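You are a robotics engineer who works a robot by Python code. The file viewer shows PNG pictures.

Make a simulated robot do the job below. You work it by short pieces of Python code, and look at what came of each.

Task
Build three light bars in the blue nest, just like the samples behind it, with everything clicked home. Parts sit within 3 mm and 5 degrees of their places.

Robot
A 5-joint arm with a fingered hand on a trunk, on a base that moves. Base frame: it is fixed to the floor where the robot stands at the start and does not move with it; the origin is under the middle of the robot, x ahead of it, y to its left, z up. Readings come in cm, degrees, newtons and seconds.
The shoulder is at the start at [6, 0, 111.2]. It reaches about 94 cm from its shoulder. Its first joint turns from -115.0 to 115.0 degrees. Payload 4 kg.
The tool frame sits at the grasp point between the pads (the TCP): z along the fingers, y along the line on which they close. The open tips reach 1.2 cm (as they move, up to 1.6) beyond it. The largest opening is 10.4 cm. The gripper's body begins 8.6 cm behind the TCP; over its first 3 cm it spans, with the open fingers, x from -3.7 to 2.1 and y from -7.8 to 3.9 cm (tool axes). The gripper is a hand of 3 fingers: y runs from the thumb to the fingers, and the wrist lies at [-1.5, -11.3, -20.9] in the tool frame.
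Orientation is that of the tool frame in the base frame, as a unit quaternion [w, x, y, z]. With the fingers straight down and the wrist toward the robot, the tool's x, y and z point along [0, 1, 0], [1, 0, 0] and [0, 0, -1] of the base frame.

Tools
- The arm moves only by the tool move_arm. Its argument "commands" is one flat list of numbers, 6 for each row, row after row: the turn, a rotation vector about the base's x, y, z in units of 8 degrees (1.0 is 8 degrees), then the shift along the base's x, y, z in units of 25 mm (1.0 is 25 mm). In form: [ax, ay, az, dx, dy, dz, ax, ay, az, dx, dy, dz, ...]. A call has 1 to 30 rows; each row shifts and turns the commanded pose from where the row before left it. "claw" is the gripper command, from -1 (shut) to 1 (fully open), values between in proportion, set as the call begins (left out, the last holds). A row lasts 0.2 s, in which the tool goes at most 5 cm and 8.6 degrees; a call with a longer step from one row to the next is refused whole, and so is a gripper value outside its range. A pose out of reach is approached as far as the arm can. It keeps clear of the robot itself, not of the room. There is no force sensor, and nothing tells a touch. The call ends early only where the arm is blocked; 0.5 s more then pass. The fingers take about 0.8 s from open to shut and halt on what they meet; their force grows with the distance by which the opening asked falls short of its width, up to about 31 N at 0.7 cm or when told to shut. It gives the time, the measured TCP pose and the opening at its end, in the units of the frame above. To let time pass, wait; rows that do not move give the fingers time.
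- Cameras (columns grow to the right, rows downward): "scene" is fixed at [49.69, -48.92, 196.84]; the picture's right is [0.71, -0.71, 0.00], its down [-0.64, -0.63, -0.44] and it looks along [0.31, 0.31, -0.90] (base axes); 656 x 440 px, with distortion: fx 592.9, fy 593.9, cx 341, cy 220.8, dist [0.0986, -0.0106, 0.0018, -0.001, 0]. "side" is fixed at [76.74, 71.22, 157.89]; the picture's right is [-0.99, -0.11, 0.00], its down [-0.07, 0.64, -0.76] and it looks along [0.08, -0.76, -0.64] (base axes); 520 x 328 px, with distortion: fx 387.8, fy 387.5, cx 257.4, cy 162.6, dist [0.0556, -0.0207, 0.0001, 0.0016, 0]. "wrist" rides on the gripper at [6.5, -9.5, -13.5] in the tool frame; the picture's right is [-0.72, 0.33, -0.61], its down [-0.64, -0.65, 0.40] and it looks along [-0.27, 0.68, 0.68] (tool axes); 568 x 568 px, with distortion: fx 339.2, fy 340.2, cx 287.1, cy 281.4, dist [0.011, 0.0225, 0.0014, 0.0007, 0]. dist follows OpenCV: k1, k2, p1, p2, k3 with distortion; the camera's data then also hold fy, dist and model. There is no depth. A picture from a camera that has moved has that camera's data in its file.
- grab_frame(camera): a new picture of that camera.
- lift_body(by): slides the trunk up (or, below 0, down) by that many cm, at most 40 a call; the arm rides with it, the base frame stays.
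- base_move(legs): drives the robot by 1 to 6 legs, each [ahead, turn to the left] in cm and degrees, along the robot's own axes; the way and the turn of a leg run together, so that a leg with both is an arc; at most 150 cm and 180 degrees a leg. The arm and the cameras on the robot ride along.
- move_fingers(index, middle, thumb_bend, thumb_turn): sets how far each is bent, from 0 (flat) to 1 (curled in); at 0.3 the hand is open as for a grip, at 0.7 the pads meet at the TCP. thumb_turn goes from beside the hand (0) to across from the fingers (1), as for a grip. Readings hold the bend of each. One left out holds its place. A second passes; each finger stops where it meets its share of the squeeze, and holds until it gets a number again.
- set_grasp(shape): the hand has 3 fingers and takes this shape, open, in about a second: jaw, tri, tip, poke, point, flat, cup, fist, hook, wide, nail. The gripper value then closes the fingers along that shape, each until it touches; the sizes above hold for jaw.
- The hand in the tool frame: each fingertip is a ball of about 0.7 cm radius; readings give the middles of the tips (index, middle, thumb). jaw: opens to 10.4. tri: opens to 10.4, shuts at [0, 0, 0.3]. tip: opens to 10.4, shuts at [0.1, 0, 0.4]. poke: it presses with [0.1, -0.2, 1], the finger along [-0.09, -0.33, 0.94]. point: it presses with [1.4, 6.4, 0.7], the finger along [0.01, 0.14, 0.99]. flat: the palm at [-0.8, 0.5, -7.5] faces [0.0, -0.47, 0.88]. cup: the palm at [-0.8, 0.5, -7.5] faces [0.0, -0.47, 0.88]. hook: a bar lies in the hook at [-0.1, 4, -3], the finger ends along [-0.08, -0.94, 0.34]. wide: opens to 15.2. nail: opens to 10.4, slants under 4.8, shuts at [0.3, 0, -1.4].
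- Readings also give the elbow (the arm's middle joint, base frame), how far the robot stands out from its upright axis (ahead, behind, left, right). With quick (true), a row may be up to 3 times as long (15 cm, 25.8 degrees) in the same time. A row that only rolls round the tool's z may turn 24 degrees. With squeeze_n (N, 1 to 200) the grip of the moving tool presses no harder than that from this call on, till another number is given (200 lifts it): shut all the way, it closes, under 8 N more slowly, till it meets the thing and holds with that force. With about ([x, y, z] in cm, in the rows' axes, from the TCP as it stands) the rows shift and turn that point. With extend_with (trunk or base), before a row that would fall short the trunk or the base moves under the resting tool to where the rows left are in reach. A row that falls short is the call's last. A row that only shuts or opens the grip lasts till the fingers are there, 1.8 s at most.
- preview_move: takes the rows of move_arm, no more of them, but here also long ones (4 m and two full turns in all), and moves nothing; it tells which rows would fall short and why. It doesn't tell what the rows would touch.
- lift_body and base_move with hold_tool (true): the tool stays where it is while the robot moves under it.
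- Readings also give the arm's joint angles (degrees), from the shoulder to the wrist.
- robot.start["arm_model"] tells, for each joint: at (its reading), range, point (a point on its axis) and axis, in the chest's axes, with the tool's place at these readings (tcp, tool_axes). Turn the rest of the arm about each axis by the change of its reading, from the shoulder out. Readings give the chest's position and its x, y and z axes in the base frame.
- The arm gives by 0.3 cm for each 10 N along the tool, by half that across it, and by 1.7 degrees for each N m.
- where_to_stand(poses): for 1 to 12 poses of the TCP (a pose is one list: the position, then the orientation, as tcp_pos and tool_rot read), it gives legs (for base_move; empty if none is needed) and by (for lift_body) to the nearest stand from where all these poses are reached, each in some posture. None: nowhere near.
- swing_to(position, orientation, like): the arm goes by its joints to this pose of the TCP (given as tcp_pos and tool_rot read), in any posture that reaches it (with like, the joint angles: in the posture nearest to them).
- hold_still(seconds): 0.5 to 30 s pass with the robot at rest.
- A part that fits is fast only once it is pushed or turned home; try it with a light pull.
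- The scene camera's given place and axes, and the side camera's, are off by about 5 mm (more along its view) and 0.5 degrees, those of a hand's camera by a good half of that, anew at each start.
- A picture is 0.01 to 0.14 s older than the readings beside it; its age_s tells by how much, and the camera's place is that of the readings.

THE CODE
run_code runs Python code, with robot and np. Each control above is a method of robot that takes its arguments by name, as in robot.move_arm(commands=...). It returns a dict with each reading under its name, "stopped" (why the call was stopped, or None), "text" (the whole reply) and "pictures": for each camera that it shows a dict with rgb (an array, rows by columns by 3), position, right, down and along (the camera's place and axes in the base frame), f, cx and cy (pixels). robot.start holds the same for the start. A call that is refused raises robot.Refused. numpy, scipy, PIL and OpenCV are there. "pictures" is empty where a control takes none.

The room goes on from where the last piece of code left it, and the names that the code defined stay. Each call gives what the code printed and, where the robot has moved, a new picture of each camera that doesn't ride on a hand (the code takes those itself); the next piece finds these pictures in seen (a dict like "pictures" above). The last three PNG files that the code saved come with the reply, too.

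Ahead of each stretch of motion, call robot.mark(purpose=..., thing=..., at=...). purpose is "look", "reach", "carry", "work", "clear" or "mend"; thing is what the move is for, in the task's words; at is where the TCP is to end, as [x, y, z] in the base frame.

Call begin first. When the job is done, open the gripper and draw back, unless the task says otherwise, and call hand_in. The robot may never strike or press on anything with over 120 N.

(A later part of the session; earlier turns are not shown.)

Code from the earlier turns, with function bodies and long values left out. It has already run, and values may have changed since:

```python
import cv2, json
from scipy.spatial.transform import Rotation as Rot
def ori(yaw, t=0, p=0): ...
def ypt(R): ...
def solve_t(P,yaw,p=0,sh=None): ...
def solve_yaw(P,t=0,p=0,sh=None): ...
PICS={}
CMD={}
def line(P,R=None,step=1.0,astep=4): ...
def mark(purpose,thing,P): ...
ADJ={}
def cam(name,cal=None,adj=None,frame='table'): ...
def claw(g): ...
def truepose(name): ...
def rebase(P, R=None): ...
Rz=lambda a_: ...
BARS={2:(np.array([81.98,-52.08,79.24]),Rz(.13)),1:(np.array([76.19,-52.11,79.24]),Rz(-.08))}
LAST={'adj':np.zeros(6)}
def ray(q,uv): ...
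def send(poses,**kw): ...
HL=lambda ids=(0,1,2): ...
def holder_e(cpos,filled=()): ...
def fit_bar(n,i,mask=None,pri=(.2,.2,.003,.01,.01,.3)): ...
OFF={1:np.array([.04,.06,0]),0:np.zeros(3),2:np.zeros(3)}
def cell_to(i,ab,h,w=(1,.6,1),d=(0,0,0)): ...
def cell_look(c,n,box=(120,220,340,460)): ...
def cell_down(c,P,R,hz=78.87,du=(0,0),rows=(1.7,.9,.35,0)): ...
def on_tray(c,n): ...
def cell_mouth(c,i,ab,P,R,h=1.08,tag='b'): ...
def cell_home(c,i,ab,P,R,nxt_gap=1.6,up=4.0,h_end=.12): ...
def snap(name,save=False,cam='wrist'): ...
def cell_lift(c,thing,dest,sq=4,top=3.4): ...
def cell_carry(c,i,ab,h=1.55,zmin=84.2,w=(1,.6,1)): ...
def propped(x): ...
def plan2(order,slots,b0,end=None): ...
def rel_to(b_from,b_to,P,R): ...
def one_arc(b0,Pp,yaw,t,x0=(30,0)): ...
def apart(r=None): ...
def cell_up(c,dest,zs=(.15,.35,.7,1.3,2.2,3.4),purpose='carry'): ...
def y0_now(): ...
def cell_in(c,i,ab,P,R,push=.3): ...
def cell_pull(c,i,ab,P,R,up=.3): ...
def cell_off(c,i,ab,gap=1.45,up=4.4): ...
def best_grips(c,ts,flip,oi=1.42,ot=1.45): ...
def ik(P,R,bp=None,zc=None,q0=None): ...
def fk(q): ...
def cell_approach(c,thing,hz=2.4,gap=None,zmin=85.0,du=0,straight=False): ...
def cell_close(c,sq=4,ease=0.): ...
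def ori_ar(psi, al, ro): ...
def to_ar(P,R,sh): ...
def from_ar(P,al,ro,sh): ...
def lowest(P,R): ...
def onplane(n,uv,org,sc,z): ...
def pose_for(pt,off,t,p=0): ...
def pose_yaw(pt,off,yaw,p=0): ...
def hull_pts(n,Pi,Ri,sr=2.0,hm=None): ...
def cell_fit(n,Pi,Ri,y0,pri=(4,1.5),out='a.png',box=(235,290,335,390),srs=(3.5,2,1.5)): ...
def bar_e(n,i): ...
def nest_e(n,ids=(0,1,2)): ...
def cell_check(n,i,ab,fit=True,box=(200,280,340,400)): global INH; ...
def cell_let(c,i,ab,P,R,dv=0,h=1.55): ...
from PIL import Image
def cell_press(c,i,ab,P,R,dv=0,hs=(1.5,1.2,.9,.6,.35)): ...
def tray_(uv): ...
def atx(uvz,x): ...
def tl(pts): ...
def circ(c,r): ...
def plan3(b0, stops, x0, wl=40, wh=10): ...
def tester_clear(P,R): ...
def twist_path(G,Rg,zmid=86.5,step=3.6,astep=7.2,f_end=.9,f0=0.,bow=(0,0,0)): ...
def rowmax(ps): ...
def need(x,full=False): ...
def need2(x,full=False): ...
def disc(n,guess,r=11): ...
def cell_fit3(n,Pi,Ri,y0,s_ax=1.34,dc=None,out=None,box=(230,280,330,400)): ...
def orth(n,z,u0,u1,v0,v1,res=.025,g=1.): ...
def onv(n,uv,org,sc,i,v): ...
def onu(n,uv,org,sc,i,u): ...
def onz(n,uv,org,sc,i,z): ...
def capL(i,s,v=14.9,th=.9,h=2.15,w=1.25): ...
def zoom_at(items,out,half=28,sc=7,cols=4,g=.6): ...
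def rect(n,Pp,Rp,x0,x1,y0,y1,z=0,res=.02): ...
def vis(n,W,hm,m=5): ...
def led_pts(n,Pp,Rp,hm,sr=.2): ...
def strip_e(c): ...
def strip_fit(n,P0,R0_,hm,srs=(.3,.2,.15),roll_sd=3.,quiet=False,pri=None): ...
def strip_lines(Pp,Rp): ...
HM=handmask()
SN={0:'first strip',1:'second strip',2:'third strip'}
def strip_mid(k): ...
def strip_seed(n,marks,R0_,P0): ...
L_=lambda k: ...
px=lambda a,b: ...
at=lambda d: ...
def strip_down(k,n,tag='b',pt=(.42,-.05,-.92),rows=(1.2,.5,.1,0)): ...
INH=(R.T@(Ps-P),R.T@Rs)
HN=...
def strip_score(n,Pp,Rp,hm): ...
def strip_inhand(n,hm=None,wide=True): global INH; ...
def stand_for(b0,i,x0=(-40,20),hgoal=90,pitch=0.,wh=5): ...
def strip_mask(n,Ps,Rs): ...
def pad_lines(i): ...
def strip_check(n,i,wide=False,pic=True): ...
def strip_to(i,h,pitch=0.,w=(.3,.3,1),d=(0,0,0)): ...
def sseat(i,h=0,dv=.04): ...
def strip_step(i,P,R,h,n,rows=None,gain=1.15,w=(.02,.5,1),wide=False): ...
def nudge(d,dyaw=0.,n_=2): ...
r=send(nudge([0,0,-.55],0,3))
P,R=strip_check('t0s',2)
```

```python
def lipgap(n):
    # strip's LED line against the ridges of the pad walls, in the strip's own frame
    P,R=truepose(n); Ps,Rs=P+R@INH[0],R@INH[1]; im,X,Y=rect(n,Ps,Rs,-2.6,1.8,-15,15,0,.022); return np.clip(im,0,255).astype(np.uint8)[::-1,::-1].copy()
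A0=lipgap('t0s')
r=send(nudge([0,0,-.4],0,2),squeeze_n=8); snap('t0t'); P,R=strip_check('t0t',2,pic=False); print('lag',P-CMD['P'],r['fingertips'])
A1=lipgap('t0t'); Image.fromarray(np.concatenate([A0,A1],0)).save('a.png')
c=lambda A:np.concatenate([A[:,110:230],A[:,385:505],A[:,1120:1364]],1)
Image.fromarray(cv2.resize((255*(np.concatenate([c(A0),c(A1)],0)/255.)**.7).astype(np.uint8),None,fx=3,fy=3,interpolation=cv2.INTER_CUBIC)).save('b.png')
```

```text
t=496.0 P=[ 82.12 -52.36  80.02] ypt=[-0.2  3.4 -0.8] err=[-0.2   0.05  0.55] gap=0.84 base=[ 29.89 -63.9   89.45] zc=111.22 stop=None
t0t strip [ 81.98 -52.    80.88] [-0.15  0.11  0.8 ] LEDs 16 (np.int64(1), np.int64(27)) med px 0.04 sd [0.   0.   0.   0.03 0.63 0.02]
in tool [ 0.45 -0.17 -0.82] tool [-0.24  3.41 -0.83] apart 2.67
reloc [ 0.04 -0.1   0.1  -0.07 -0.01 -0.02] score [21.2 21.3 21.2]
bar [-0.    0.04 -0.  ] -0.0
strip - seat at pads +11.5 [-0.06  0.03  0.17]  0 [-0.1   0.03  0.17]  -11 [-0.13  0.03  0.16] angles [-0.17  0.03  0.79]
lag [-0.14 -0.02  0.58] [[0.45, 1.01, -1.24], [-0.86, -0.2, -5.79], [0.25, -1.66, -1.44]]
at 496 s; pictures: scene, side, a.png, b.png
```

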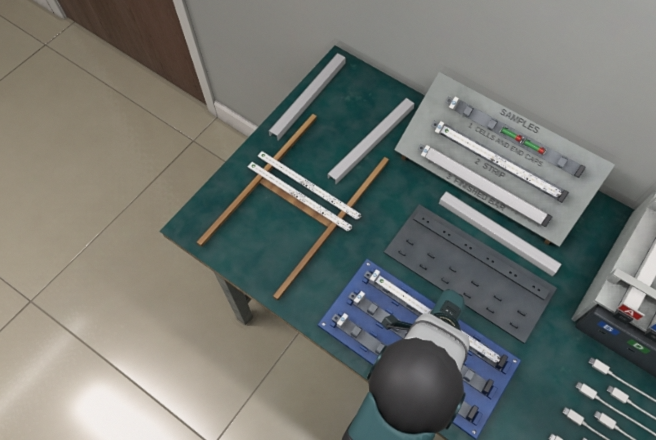

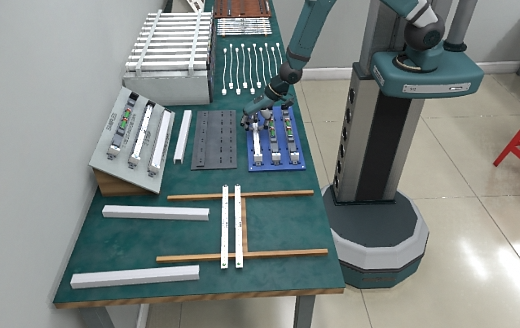

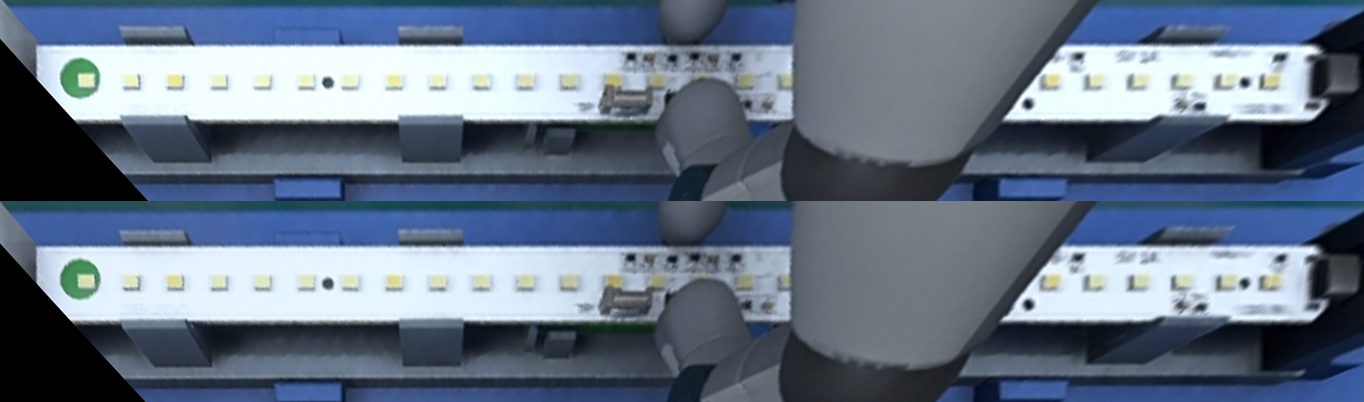

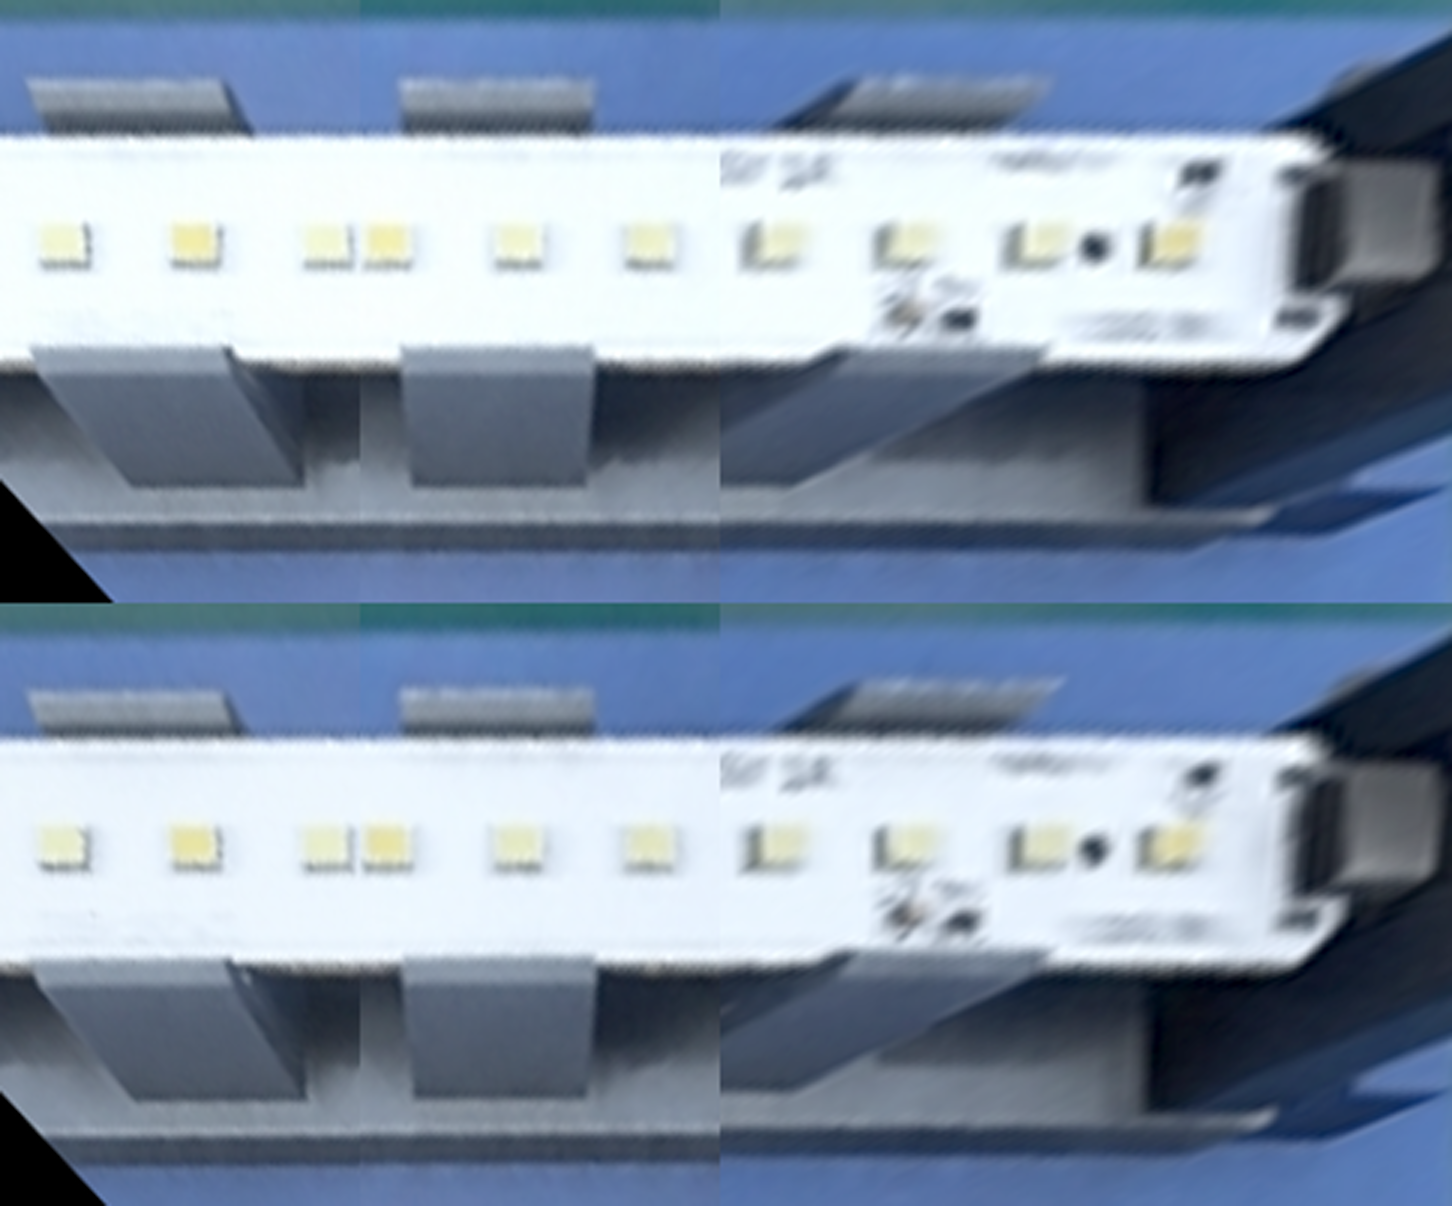

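```python
r=send(nudge([0,0,.93],0,3)); snap('t0u'); P,R=strip_check('t0u',2,pic=False); print('lag',P-CMD['P'],r['fingertips'])
A2=lipgap('t0u'); Image.fromarray(cv2.resize((255*(np.concatenate([c(A1),c(A2)],0)/255.)**.7).astype(np.uint8),None,fx=3,fy=3,interpolation=cv2.INTER_CUBIC)).save('b.png')
```

```text
t=497.1 P=[ 82.12 -52.24  80.46] ypt=[-0.1  3.4 -0.6] err=[-0.2   0.17  0.06] gap=0.73 base=[ 29.96 -63.93  89.45] zc=111.18 stop=None
t0u strip [ 82.08 -51.96  81.31] [-0.19 -0.95  5.12] LEDs 16 (np.int64(1), np.int64(27)) med px 0.03 sd [0.   0.   0.   0.03 0.6  0.02]
in tool [ 0.45 -0.11 -0.75] tool [-0.15  3.26 -0.63] apart 2.54
reloc [ 0.05 -0.18  0.02 -0.57  0.24 -0.18] score [21.3 20.6 17.8 20.5 21.3 14.2 21.3]
bar [-0.    0.01  0.  ] -0.03
strip - seat at pads +11.5 [0.07 0.01 0.21]  0 [-0.01  0.02  0.5 ]  -11 [-0.08  0.02  0.78] angles [-0.38 -1.45  5.37]
lag [-0.12 -0.03  0.05] [[0.37, 0.99, -1.2], [-0.86, -0.2, -5.79], [0.35, -1.55, -1.38]]
at 497 s; pictures: scene, side, b.png
```

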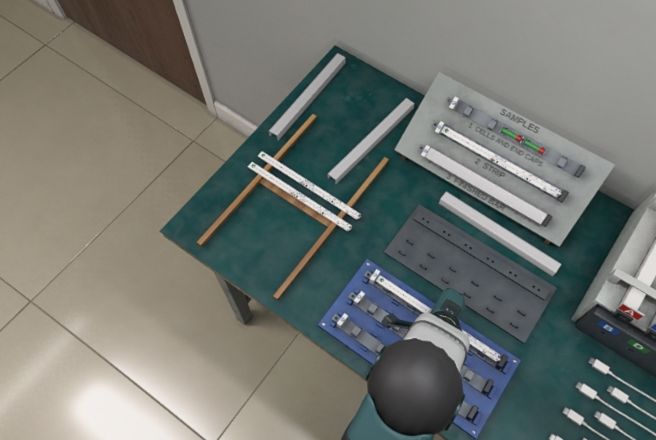

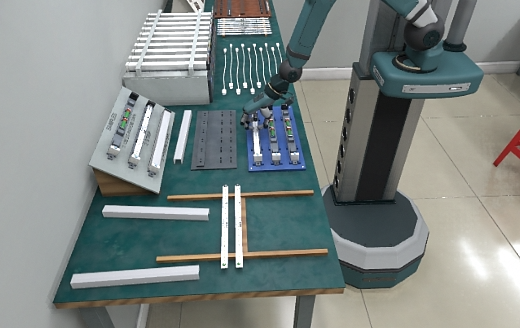

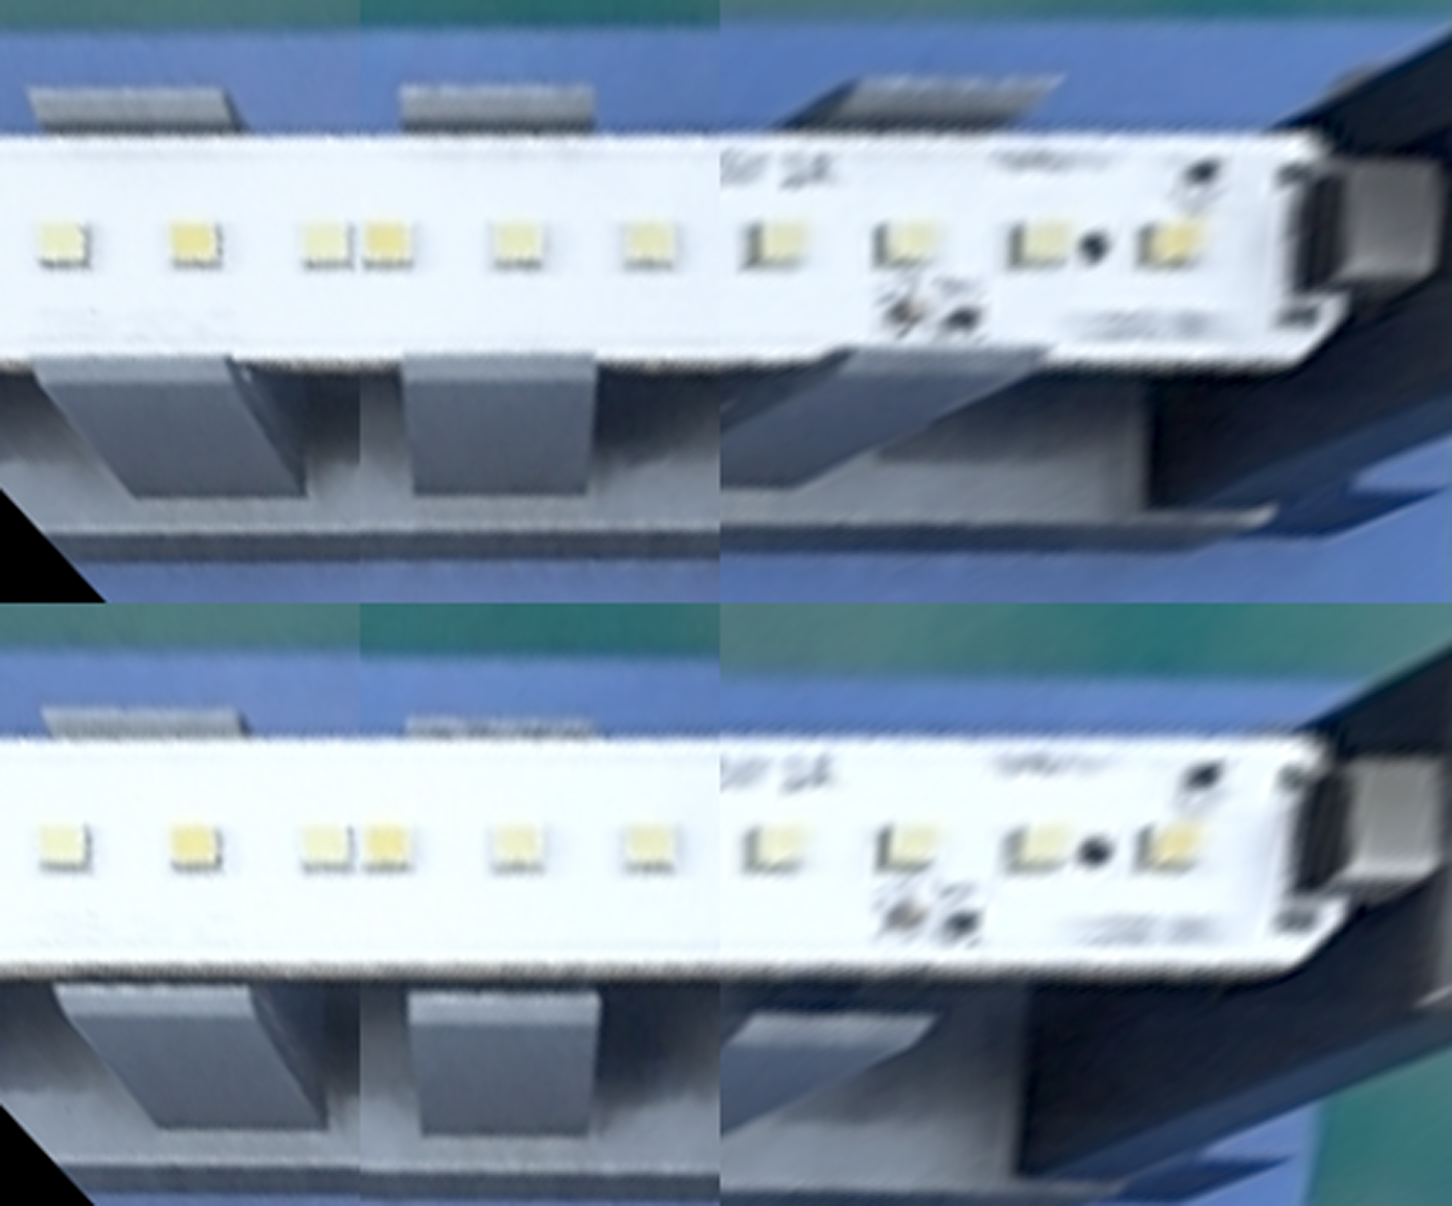

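```python
def tri(obs):
    A=np.zeros((3,3)); b=np.zeros(3)
    for n,uv in obs:
        q=cam(n); d=ray(q,uv); M=np.eye(3)-np.outer(d,d); A+=M; b+=M@q['position']
    return np.linalg.solve(A,b)
gd=tri([('t0o',px(988,340)),('s_g',px(718,993)),('t0a',px(1048,424))]); ub=tri([('t0s',(1398/3,60+160/3)),('p4a',px(842,357)),('p4f',px(797,367))]); print(gd,ub,np.linalg.norm(gd-ub))
res=[]
for n in PICS:
    if PICS[n]['cam']!='wrist' or n.endswith(('_g','_gc','_s')): continue
    try: q=cam(n)
    except Exception: continue
    X=np.linspace(gd,ub,10); v_=[vis(n,x,HM|HN,3) for x in X]
    if sum(v_)>=4: res.append((round(np.linalg.norm(X[v_]-q['position'],axis=1).mean(),1),n,''.join('x' if a else '.' for a in v_)))
print(sorted(res)[:40])
```

```text
[117.61 -31.52  87.44] [118.25 -59.36  87.5 ] 27.84577479977783
[(np.float64(28.5), 'w2b', '.xxxx.....'), (np.float64(28.6), 'k1c', '....xxxx..'), (np.float64(28.6), 'w2a', '.xxxx.....'), (np.float64(28.7), 'w3c', '..xxxxx...'), (np.float64(28.8), 'k1a', '....xxxx..'), (np.float64(28.8), 'k2b', '......xxxx'), (np.float64(28.8), 'w3a', '..xxxxx...'), (np.float64(28.8), 'w3b', '...xxxx...'), (np.float64(28.9), 'k1b', '.....xxxx.'), (np.float64(28.9), 'w2c', 'xxxxx.....'), (np.float64(29.0), 'k2a', '......xxxx'), (np.float64(29.2), 'k2c', '......xxxx'), (np.float64(33.3), 'b1c', 'xxxxxxx...'), (np.float64(33.4), 'b1g', 'xxxxxxx...'), (np.float64(33.4), 'b1h', 'xxxxx.....'), (np.float64(33.5), 'b1a', 'xxxxx.....'), (np.float64(33.6), 'b1b', 'xxxxxx....'), (np.float64(34.3), 'd3f', 'xxxxx.....'), (np.float64(36.5), 'b6b', '....xxxxxx'), (np.float64(36.5), 'b6g', '....xxxxxx'), (np.float64(37.4), 'b6h', '...xxxxxxx'), (np.float64(37.7), 'b6a', '...xxxxxxx'), (np.float64(37.8), 'b2b', 'xxxxxxxxx.'), (np.float64(37.9), 'b5b', '.xxxxxxxx.'),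 (np.float64(37.9), 'b5g', '.xxxxxxxx.'), (np.float64(38.1), 'b2a', 'xxxxxxxxx.'), (np.float64(38.2), 'b2i', 'xxxxxxxxx.'), (np.float64(38.3), 'b5i', 'xxxxxxxxx.'), (np.float64(38.3), 'b5j', 'xxxxxxxxx.'), (np.float64(38.9), 'b5k', 'xxxxxxxx..'), (np.float64(38.9), 'b5l', 'xxxxxxxx..'), (np.float64(39.6), 'b5a', 'xxxxxxxx..'), (np.float64(39.6), 'b5c', 'xxxxxxxx..'), (np.float64(39.6), 'b5h', 'xxxxxxxx..'), (np.float64(40.6), 'b4a', '...xxxxx..'), (np.float64(41.0), 'b4o', '.....xxxx.'), (np.float64(41.0), 'b5m', 'xxxxxx....'), (np.float64(41.2), 'b4h', '...xxxxx..'), (np.float64(41.7), 'b4g', '...xxxx...'), (np.float64(42.0), 'b4b', '..xxxxx...')]
at 497 s; pictures: none, as the robot has not moved
```

```python
ey=(gd-ub)/np.linalg.norm(gd-ub); ex=np.array([np.cos(np.radians(30)),0,np.sin(np.radians(30))]); ex-=ey*(ex@ey); ex/=np.linalg.norm(ex); RS=np.c_[ex,ey,np.cross(ex,ey)]; PS=gd-ey*13.3
rows=[]
for n in ('w2c','w3a','k1c','k2b','b5i'):
    im,X,Y=rect(n,PS,RS,-2.6,2.4,-17,17,0,.025); im=np.clip(im,0,255).astype(np.uint8)[::-1,::-1].copy(); cv2.putText(im,n,(5,20),0,.7,(255,0,0),2); rows.append(im)
Image.fromarray(np.concatenate(rows,0)).save('a.png')
```

```text
at 497 s; pictures: a.png
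```

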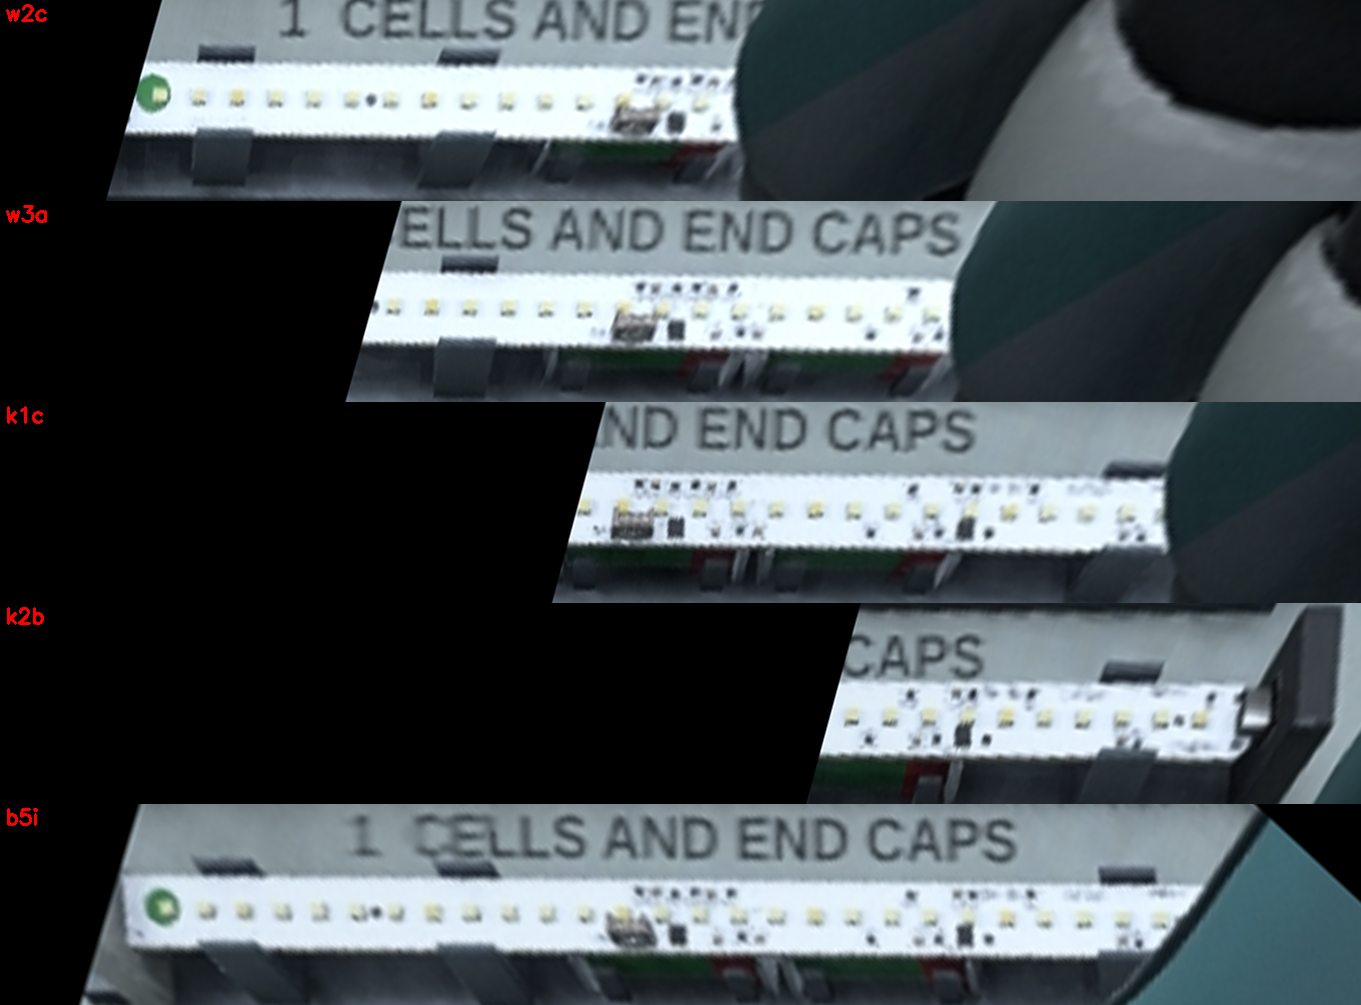

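```python
def prof(n,Ps,Rs,y0,y1):
    im,X,Y=rect(n,Ps,Rs,-2.2,1.8,y0,y1,0,.01); return X[:,0],im.mean(1)
import matplotlib; matplotlib.use('Agg')
```

```text
Traceback (most recent call last):
  File "code360", line 3, in <module>
    import matplotlib; matplotlib.use('Agg')
    ^^^^^^^^^^^^^^^^^
ModuleNotFoundError: No module named 'matplotlib'
at 497 s; pictures: none, as the robot has not moved
```

```python
hm=HM|HN; out=[]
RS2=RS@Rot.from_euler('y',-5,degrees=True).as_matrix()
for n,v in (('w2c',5.5),('w3a',5.5),('k2b',-11),('k1c',-11)):
    Pq,Rq=strip_fit(n,PS+ex*-.1+ey*-.1,RS2,hm,srs=(.4,.25,.15),roll_sd=10,pri=(1,1,1,1,10,1)); cc=Rq.T@(cam(n)['position']-Pq); print('  cam',cc.round(1),'tan',(-cc[0]/cc[2]).round(2))
    im,X,Y=rect(n,Pq,Rq,-2.2,1.8,v-1.8,v+1.8,0,.01); out.append(np.clip(im,0,255).astype(np.uint8)[::-1,::-1].copy())
for n in ('t0s','t0t'):
    Pq,Rq=strip_fit(n,sseat(2),np.eye(3),HN,srs=(.4,.25,.15)); cc=Rq.T@(cam(n)['position']-Pq); print('  cam',cc.round(1),'tan',(-cc[0]/cc[2]).round(2))
    for v in (5.5,-11): im,X,Y=rect(n,Pq,Rq,-2.2,1.8,v-1.8,v+1.8,0,.01); out.append(np.clip(im,0,255).astype(np.uint8)[::-1,::-1].copy())
for im in out:
    im[:]=(255*(im/255.)**.75).astype(np.uint8)
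    for x_ in (-1,-.8,0,.8,1,1.2): cv2.line(im,(0,int(round((1.8-x_)/.01))),(40,int(round((1.8-x_)/.01))),(255,0,0),1)
    cv2.line(im,(180,0),(180,30),(255,0,0),1)
Image.fromarray(np.concatenate([np.concatenate(out[:4],1),np.concatenate(out[4:],1)],0)).save('a.png')
```

```text
w2c strip [117.69 -44.87  87.41] [  0.35   0.09 -33.94] LEDs 11 (np.int64(1), np.int64(11)) med px 0.04 sd [0.03 0.01 0.01 0.42 1.31 0.38]
  cam [-18.8  13.5  20.4] tan 0.92
w3a strip [117.72 -44.94  87.28] [ -0.06   0.14 -33.95] LEDs 12 (np.int64(6), np.int64(19)) med px 0.04 sd [0.04 0.01 0.01 0.26 1.1  0.25]
  cam [-19.1   7.9  19.9] tan 0.96
k2b strip [117.58 -44.86  87.26] [  0.48   0.14 -35.19] LEDs 10 (np.int64(18), np.int64(27)) med px 0.06 sd [0.15 0.01 0.01 0.37 0.81 0.44]
  cam [-20.8  -2.1  17.4] tan 1.19
k1c strip [117.65 -44.89  87.35] [  0.25   0.15 -34.71] LEDs 11 (np.int64(14), np.int64(24)) med px 0.03 sd [0.12 0.02 0.03 0.4  0.96 0.37]
  cam [-18.6   2.9  20. ] tan 0.93
t0s strip [ 81.96 -52.04  80.91] [0.02 0.03 0.82] LEDs 16 (np.int64(1), np.int64(27)) med px 0.04 sd [0.   0.   0.   0.03 0.63 0.02]
  cam [-9.6  5.4 13. ] tan 0.74
t0t strip [ 82.   -52.02  80.9 ] [-0.14  0.03  0.76] LEDs 16 (np.int64(1), np.int64(27)) med px 0.04 sd [0.   0.   0.   0.03 0.62 0.02]
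  cam [-9.6  5.4 12.9] tan 0.75
at 497 s; pictures: a.png
```

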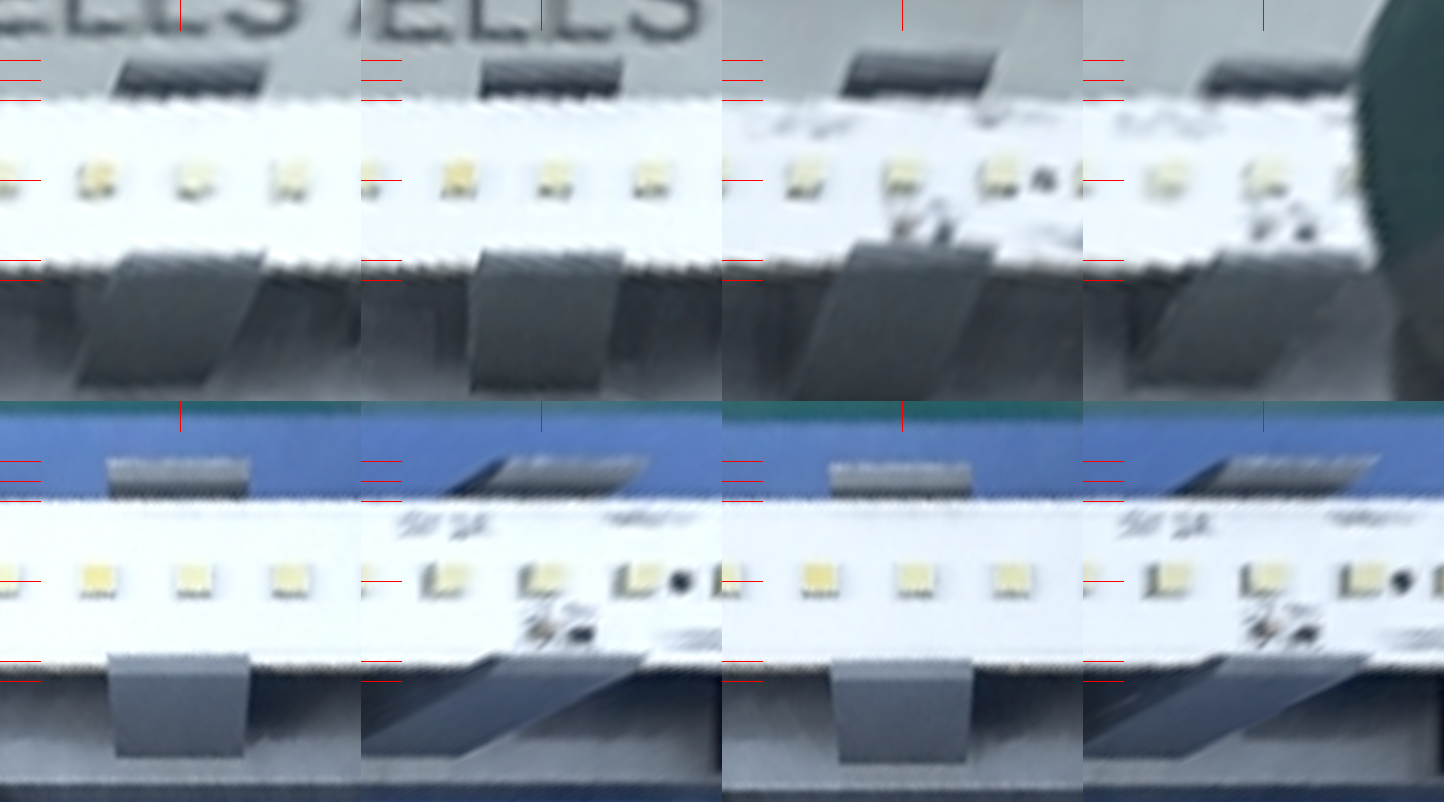

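```python
r=send(nudge([0.02,.06,-.62],.15,3),squeeze_n=6); snap('t0v'); P,R=strip_check('t0v',2,pic=False); print('lag',P-CMD['P'],r['fingertips']); A3=lipgap('t0v')
Image.fromarray(cv2.resize((255*(np.concatenate([c(A1),c(A3)],0)/255.)**.7).astype(np.uint8),None,fx=3,fy=3,interpolation=cv2.INTER_CUBIC)).save('b.png')
```

```text
t=497.9 P=[ 82.2  -52.22  80.09] ypt=[-0.1  3.5 -0.6] err=[-0.15  0.13  0.31] gap=0.77 base=[ 29.91 -63.95  89.45] zc=111.2 stop=None
t0v strip [ 82.09 -52.01  80.84] [-0.56 -0.4   1.14] LEDs 16 (np.int64(1), np.int64(27)) med px 0.02 sd [0.   0.   0.   0.03 0.64 0.02]
in tool [ 0.43 -0.18 -0.76] tool [-0.37  2.92 -0.43] apart 2.5700000000000003
reloc [ 0.   -0.16 -0.01 -0.81  0.49 -0.2 ] score [21.2 21.1 13.8 21.2 21.2]
bar [0.   0.01 0.  ] -0.02
strip - seat at pads +11.5 [ 0.07  0.06 -0.04]  0 [-0.05  0.06  0.09]  -11 [-0.16  0.06  0.21] angles [-0.6  -0.65  1.38]
lag [-0.11 -0.03  0.25] [[0.33, 0.96, -1.37], [-0.86, -0.2, -5.79], [0.29, -1.61, -1.44]]
at 498 s; pictures: scene, side, b.png
```

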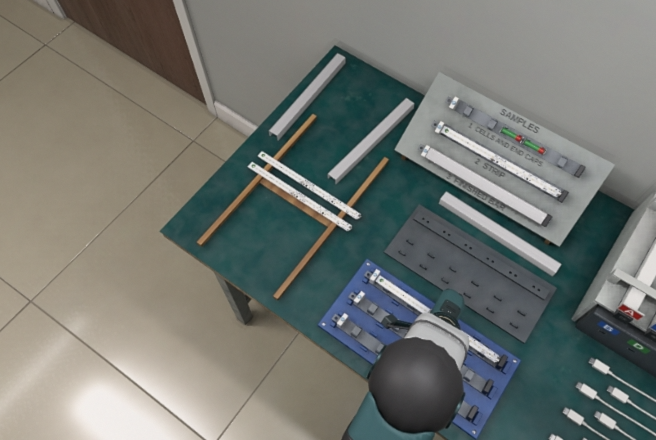

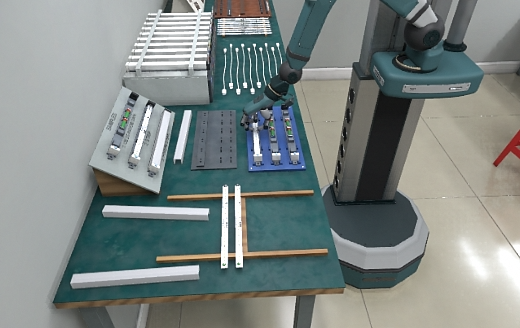

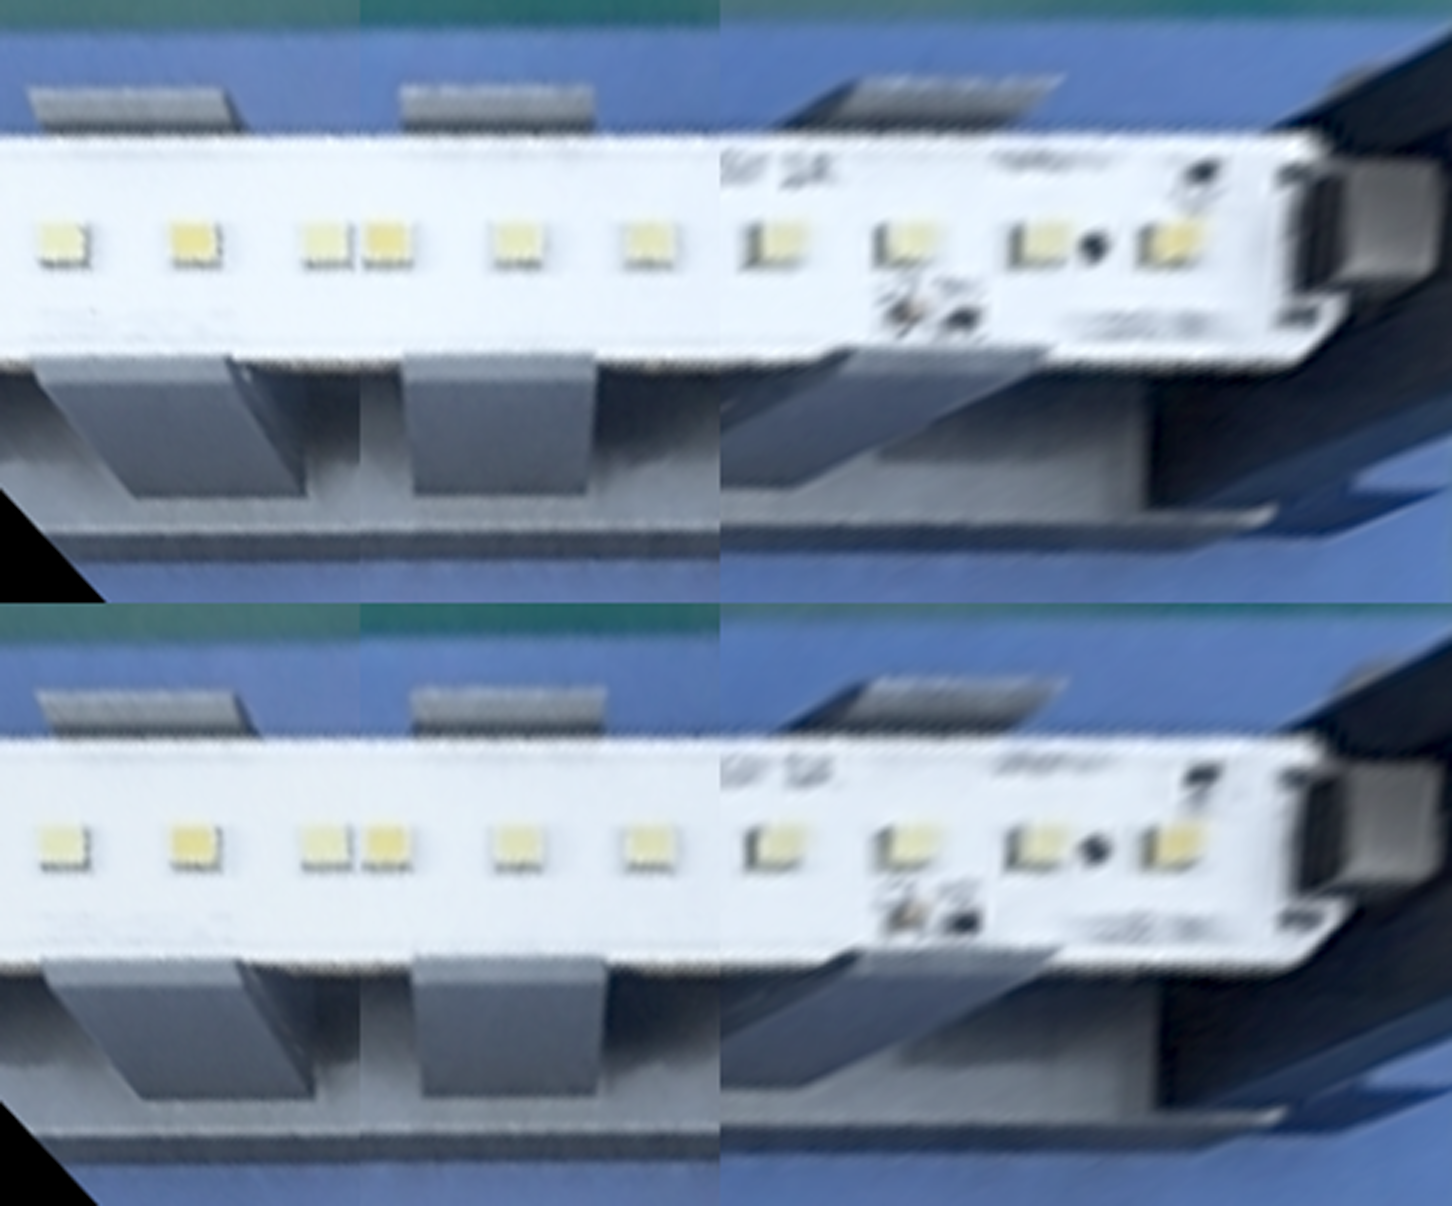

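```python
LAST['adj']=np.zeros(6)
r=send(nudge([0,0,-.68],0,3),squeeze_n=8); print(r['fingertips']); snap('t0w'); ADJ['t0w']=np.zeros(6); strip_inhand('t0w',wide=False); A4=lipgap('t0w')
r=send(nudge([0,0,1.13],0,3),squeeze_n=6); print(r['fingertips']); snap('t0x'); ADJ['t0x']=np.zeros(6); strip_inhand('t0x',wide=False); A5=lipgap('t0x')
Image.fromarray(cv2.resize((255*(np.concatenate([c(A4),c(A5)],0)/255.)**.7).astype(np.uint8),None,fx=3,fy=3,interpolation=cv2.INTER_CUBIC)).save('b.png')
```

```text
t=499.0 P=[ 82.16 -52.18  79.89] ypt=[-0.2  3.5 -0.8] err=[-0.18  0.17  0.79] gap=0.96 base=[ 29.85 -64.05  89.45] zc=111.24 stop=None
[[0.33, 0.96, -1.37], [-0.86, -0.2, -5.79], [0.25, -1.53, -1.51]]
t0w strip [ 82.03 -51.85  80.75] [-0.29  0.02  1.05] LEDs 16 (np.int64(1), np.int64(27)) med px 0.03 sd [0.   0.   0.   0.03 0.64 0.02]
in tool [ 0.41 -0.13 -0.88] tool [-0.19  3.44 -0.86] apart 2.49
t=500.1 P=[ 82.06 -52.24  80.12] ypt=[-0.2  3.5 -0.5] err=[-0.29  0.11 -0.11] gap=0.81 base=[ 29.92 -63.97  89.45] zc=111.24 stop=None
[[0.33, 0.96, -1.37], [-0.95, -0.29, -5.64], [0.24, -1.63, -1.41]]
t0x strip [ 81.94 -51.88  80.95] [-0.13 -0.63  0.87] LEDs 16 (np.int64(1), np.int64(27)) med px 0.04 sd [0.   0.   0.   0.03 0.64 0.02]
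in tool [ 0.41 -0.2  -0.79] tool [-0.22  3.44 -0.55] apart 2.59
at 500 s; pictures: scene, side, b.png
```

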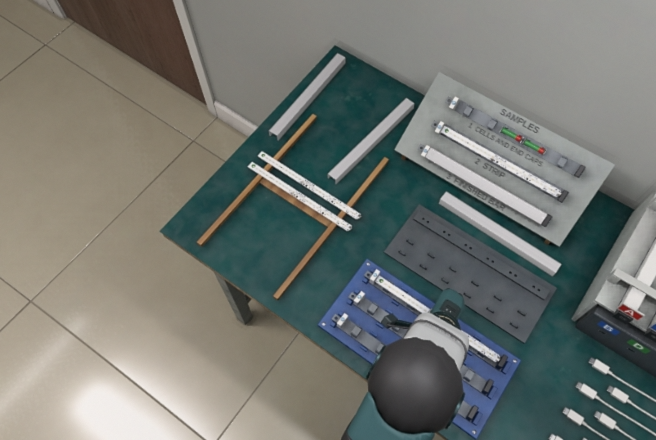

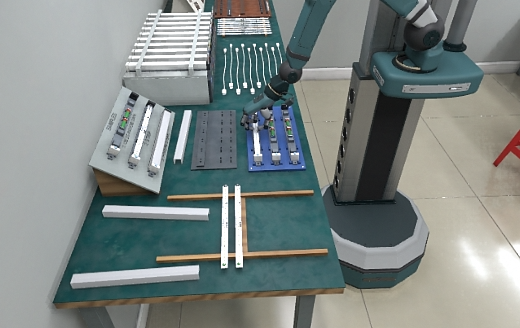

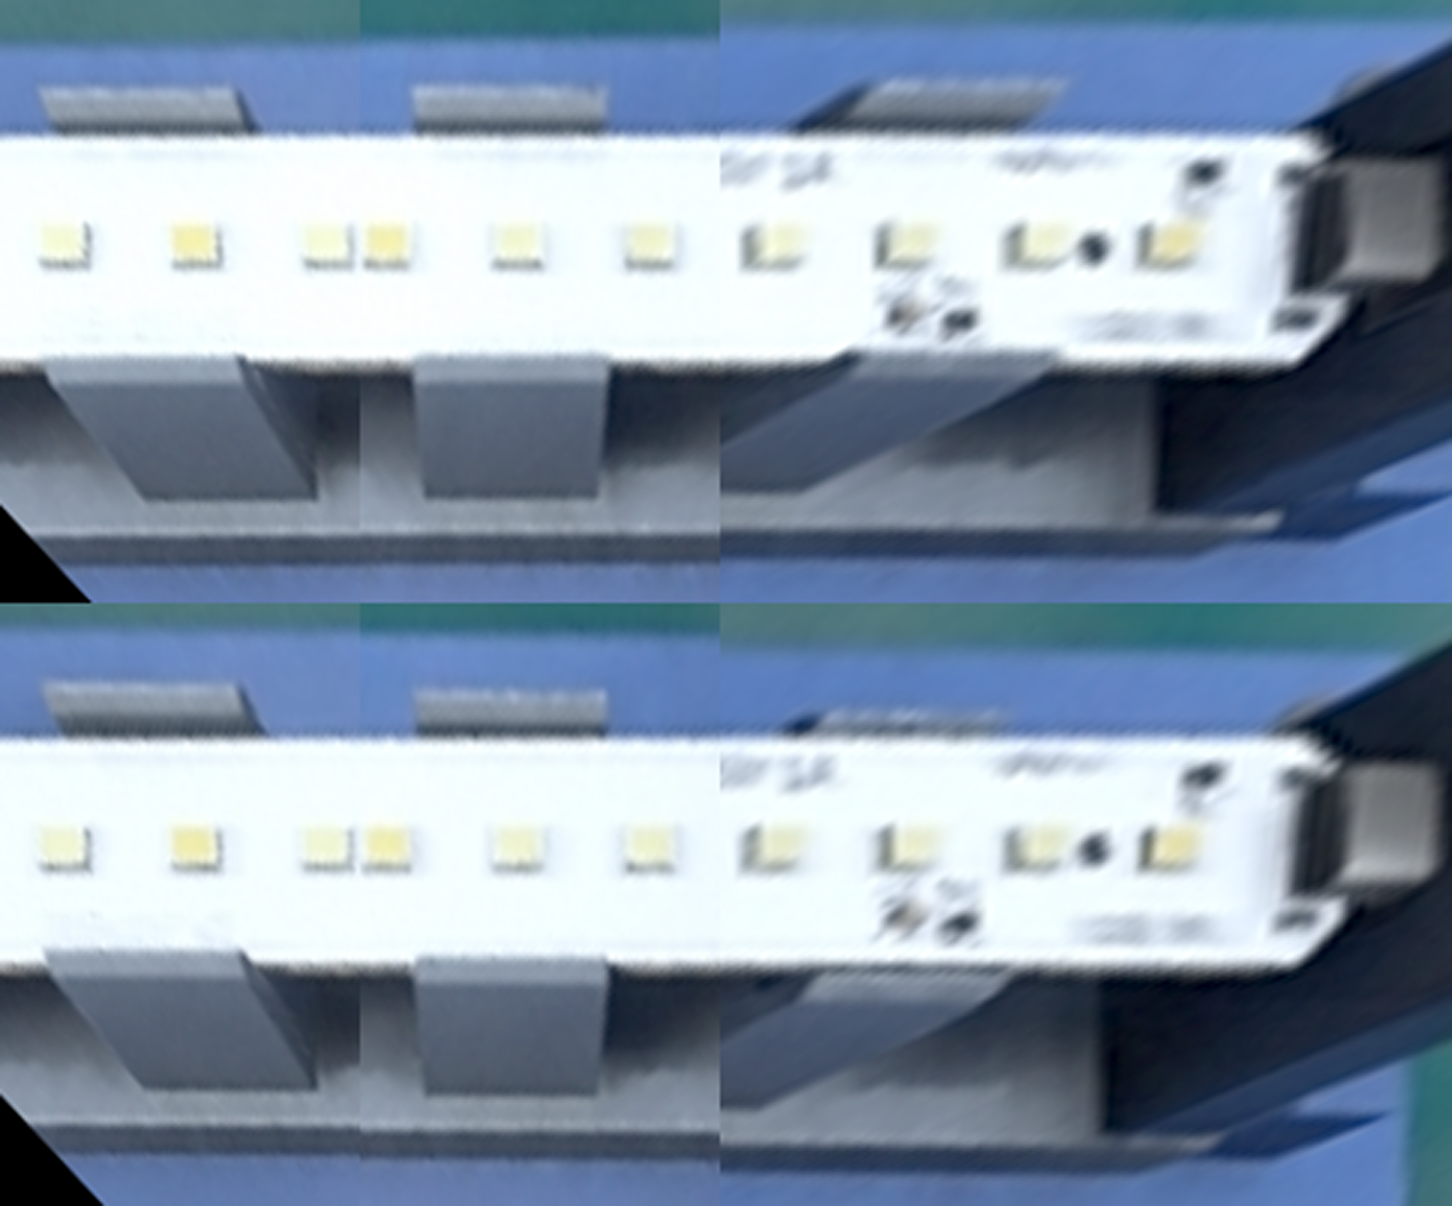

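```python
def strip_let(k,i,n):
    G=CMD['P'].copy(); Rg=CMD['R']; mark('clear',SN[k],G+[0,0,3.6])
    r=send([(G,Rg)]*2,claw=claw(2.3)); print(r['fingertips'])
    r=send(nudge([0,0,.6],0,1)+[(G+[0,0,z_],Rg) for z_ in (1.9,3.6)]); snap(n); return strip_rest(n,i)
def strip_rest(n,i):
    ADJ[n]=np.zeros(6); Pq,Rq=strip_fit(n,sseat(i,0,.1),BARS[i][1],HN2,srs=(.4,.25,.15))
    im,X,Y=rect(n,Pq,Rq,-2.6,1.8,-15,15,0,.022); A=np.clip(im,0,255).astype(np.uint8)[::-1,::-1].copy(); cc=Rq.T@(cam(n)['position']-Pq); print('  cam',cc.round(1),'tan',(-cc[0]/cc[2]).round(2))
    Image.fromarray(cv2.resize((255*(c(A)/255.)**.7).astype(np.uint8),None,fx=3,fy=3,interpolation=cv2.INTER_CUBIC)).save('b.png'); return Pq,Rq
HN2=cv2.dilate(HN,np.ones((7,7),np.uint8)); cut3=c
r=send(nudge([0,0,-.22],0,2),squeeze_n=3)
Pq,Rq=strip_let(0,2,'t0y'); Image.fromarray(PICS['t0y']['rgb']).resize((1136,1136),Image.LANCZOS).save('a.png')
```

```text
t=500.9 P=[ 82.18 -52.2   80.01] ypt=[-0.2  3.5 -0.5] err=[-0.17  0.15 -0.  ] gap=0.92 base=[ 29.92 -63.98  89.45] zc=111.24 stop=None
t=502.1 P=[ 82.17 -52.22  80.  ] ypt=[-0.2  3.5 -0.5] err=[-0.17  0.13 -0.01] gap=2.27 base=[ 29.92 -63.98  89.45] zc=111.24 stop=None
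[[0.24, 1.87, -1.33], [-0.9, -0.3, -4.85], [0.28, -2.06, -1.55]]
t=503.1 P=[ 82.1  -52.3   83.61] ypt=[-0.2  3.5 -0.5] err=[-0.24  0.05 -0.  ] gap=2.37 base=[ 29.9  -63.97  89.45] zc=111.24 stop=None
t0y strip [ 82.03 -51.93  80.71] [-0.01  0.05  0.59] LEDs 14 (np.int64(1), np.int64(27)) med px 0.02 sd [0.   0.   0.01 0.04 0.89 0.03]
  cam [-9.6  5.5 16.6] tan 0.58
at 503 s; pictures: scene, side, b.png, a.png
```

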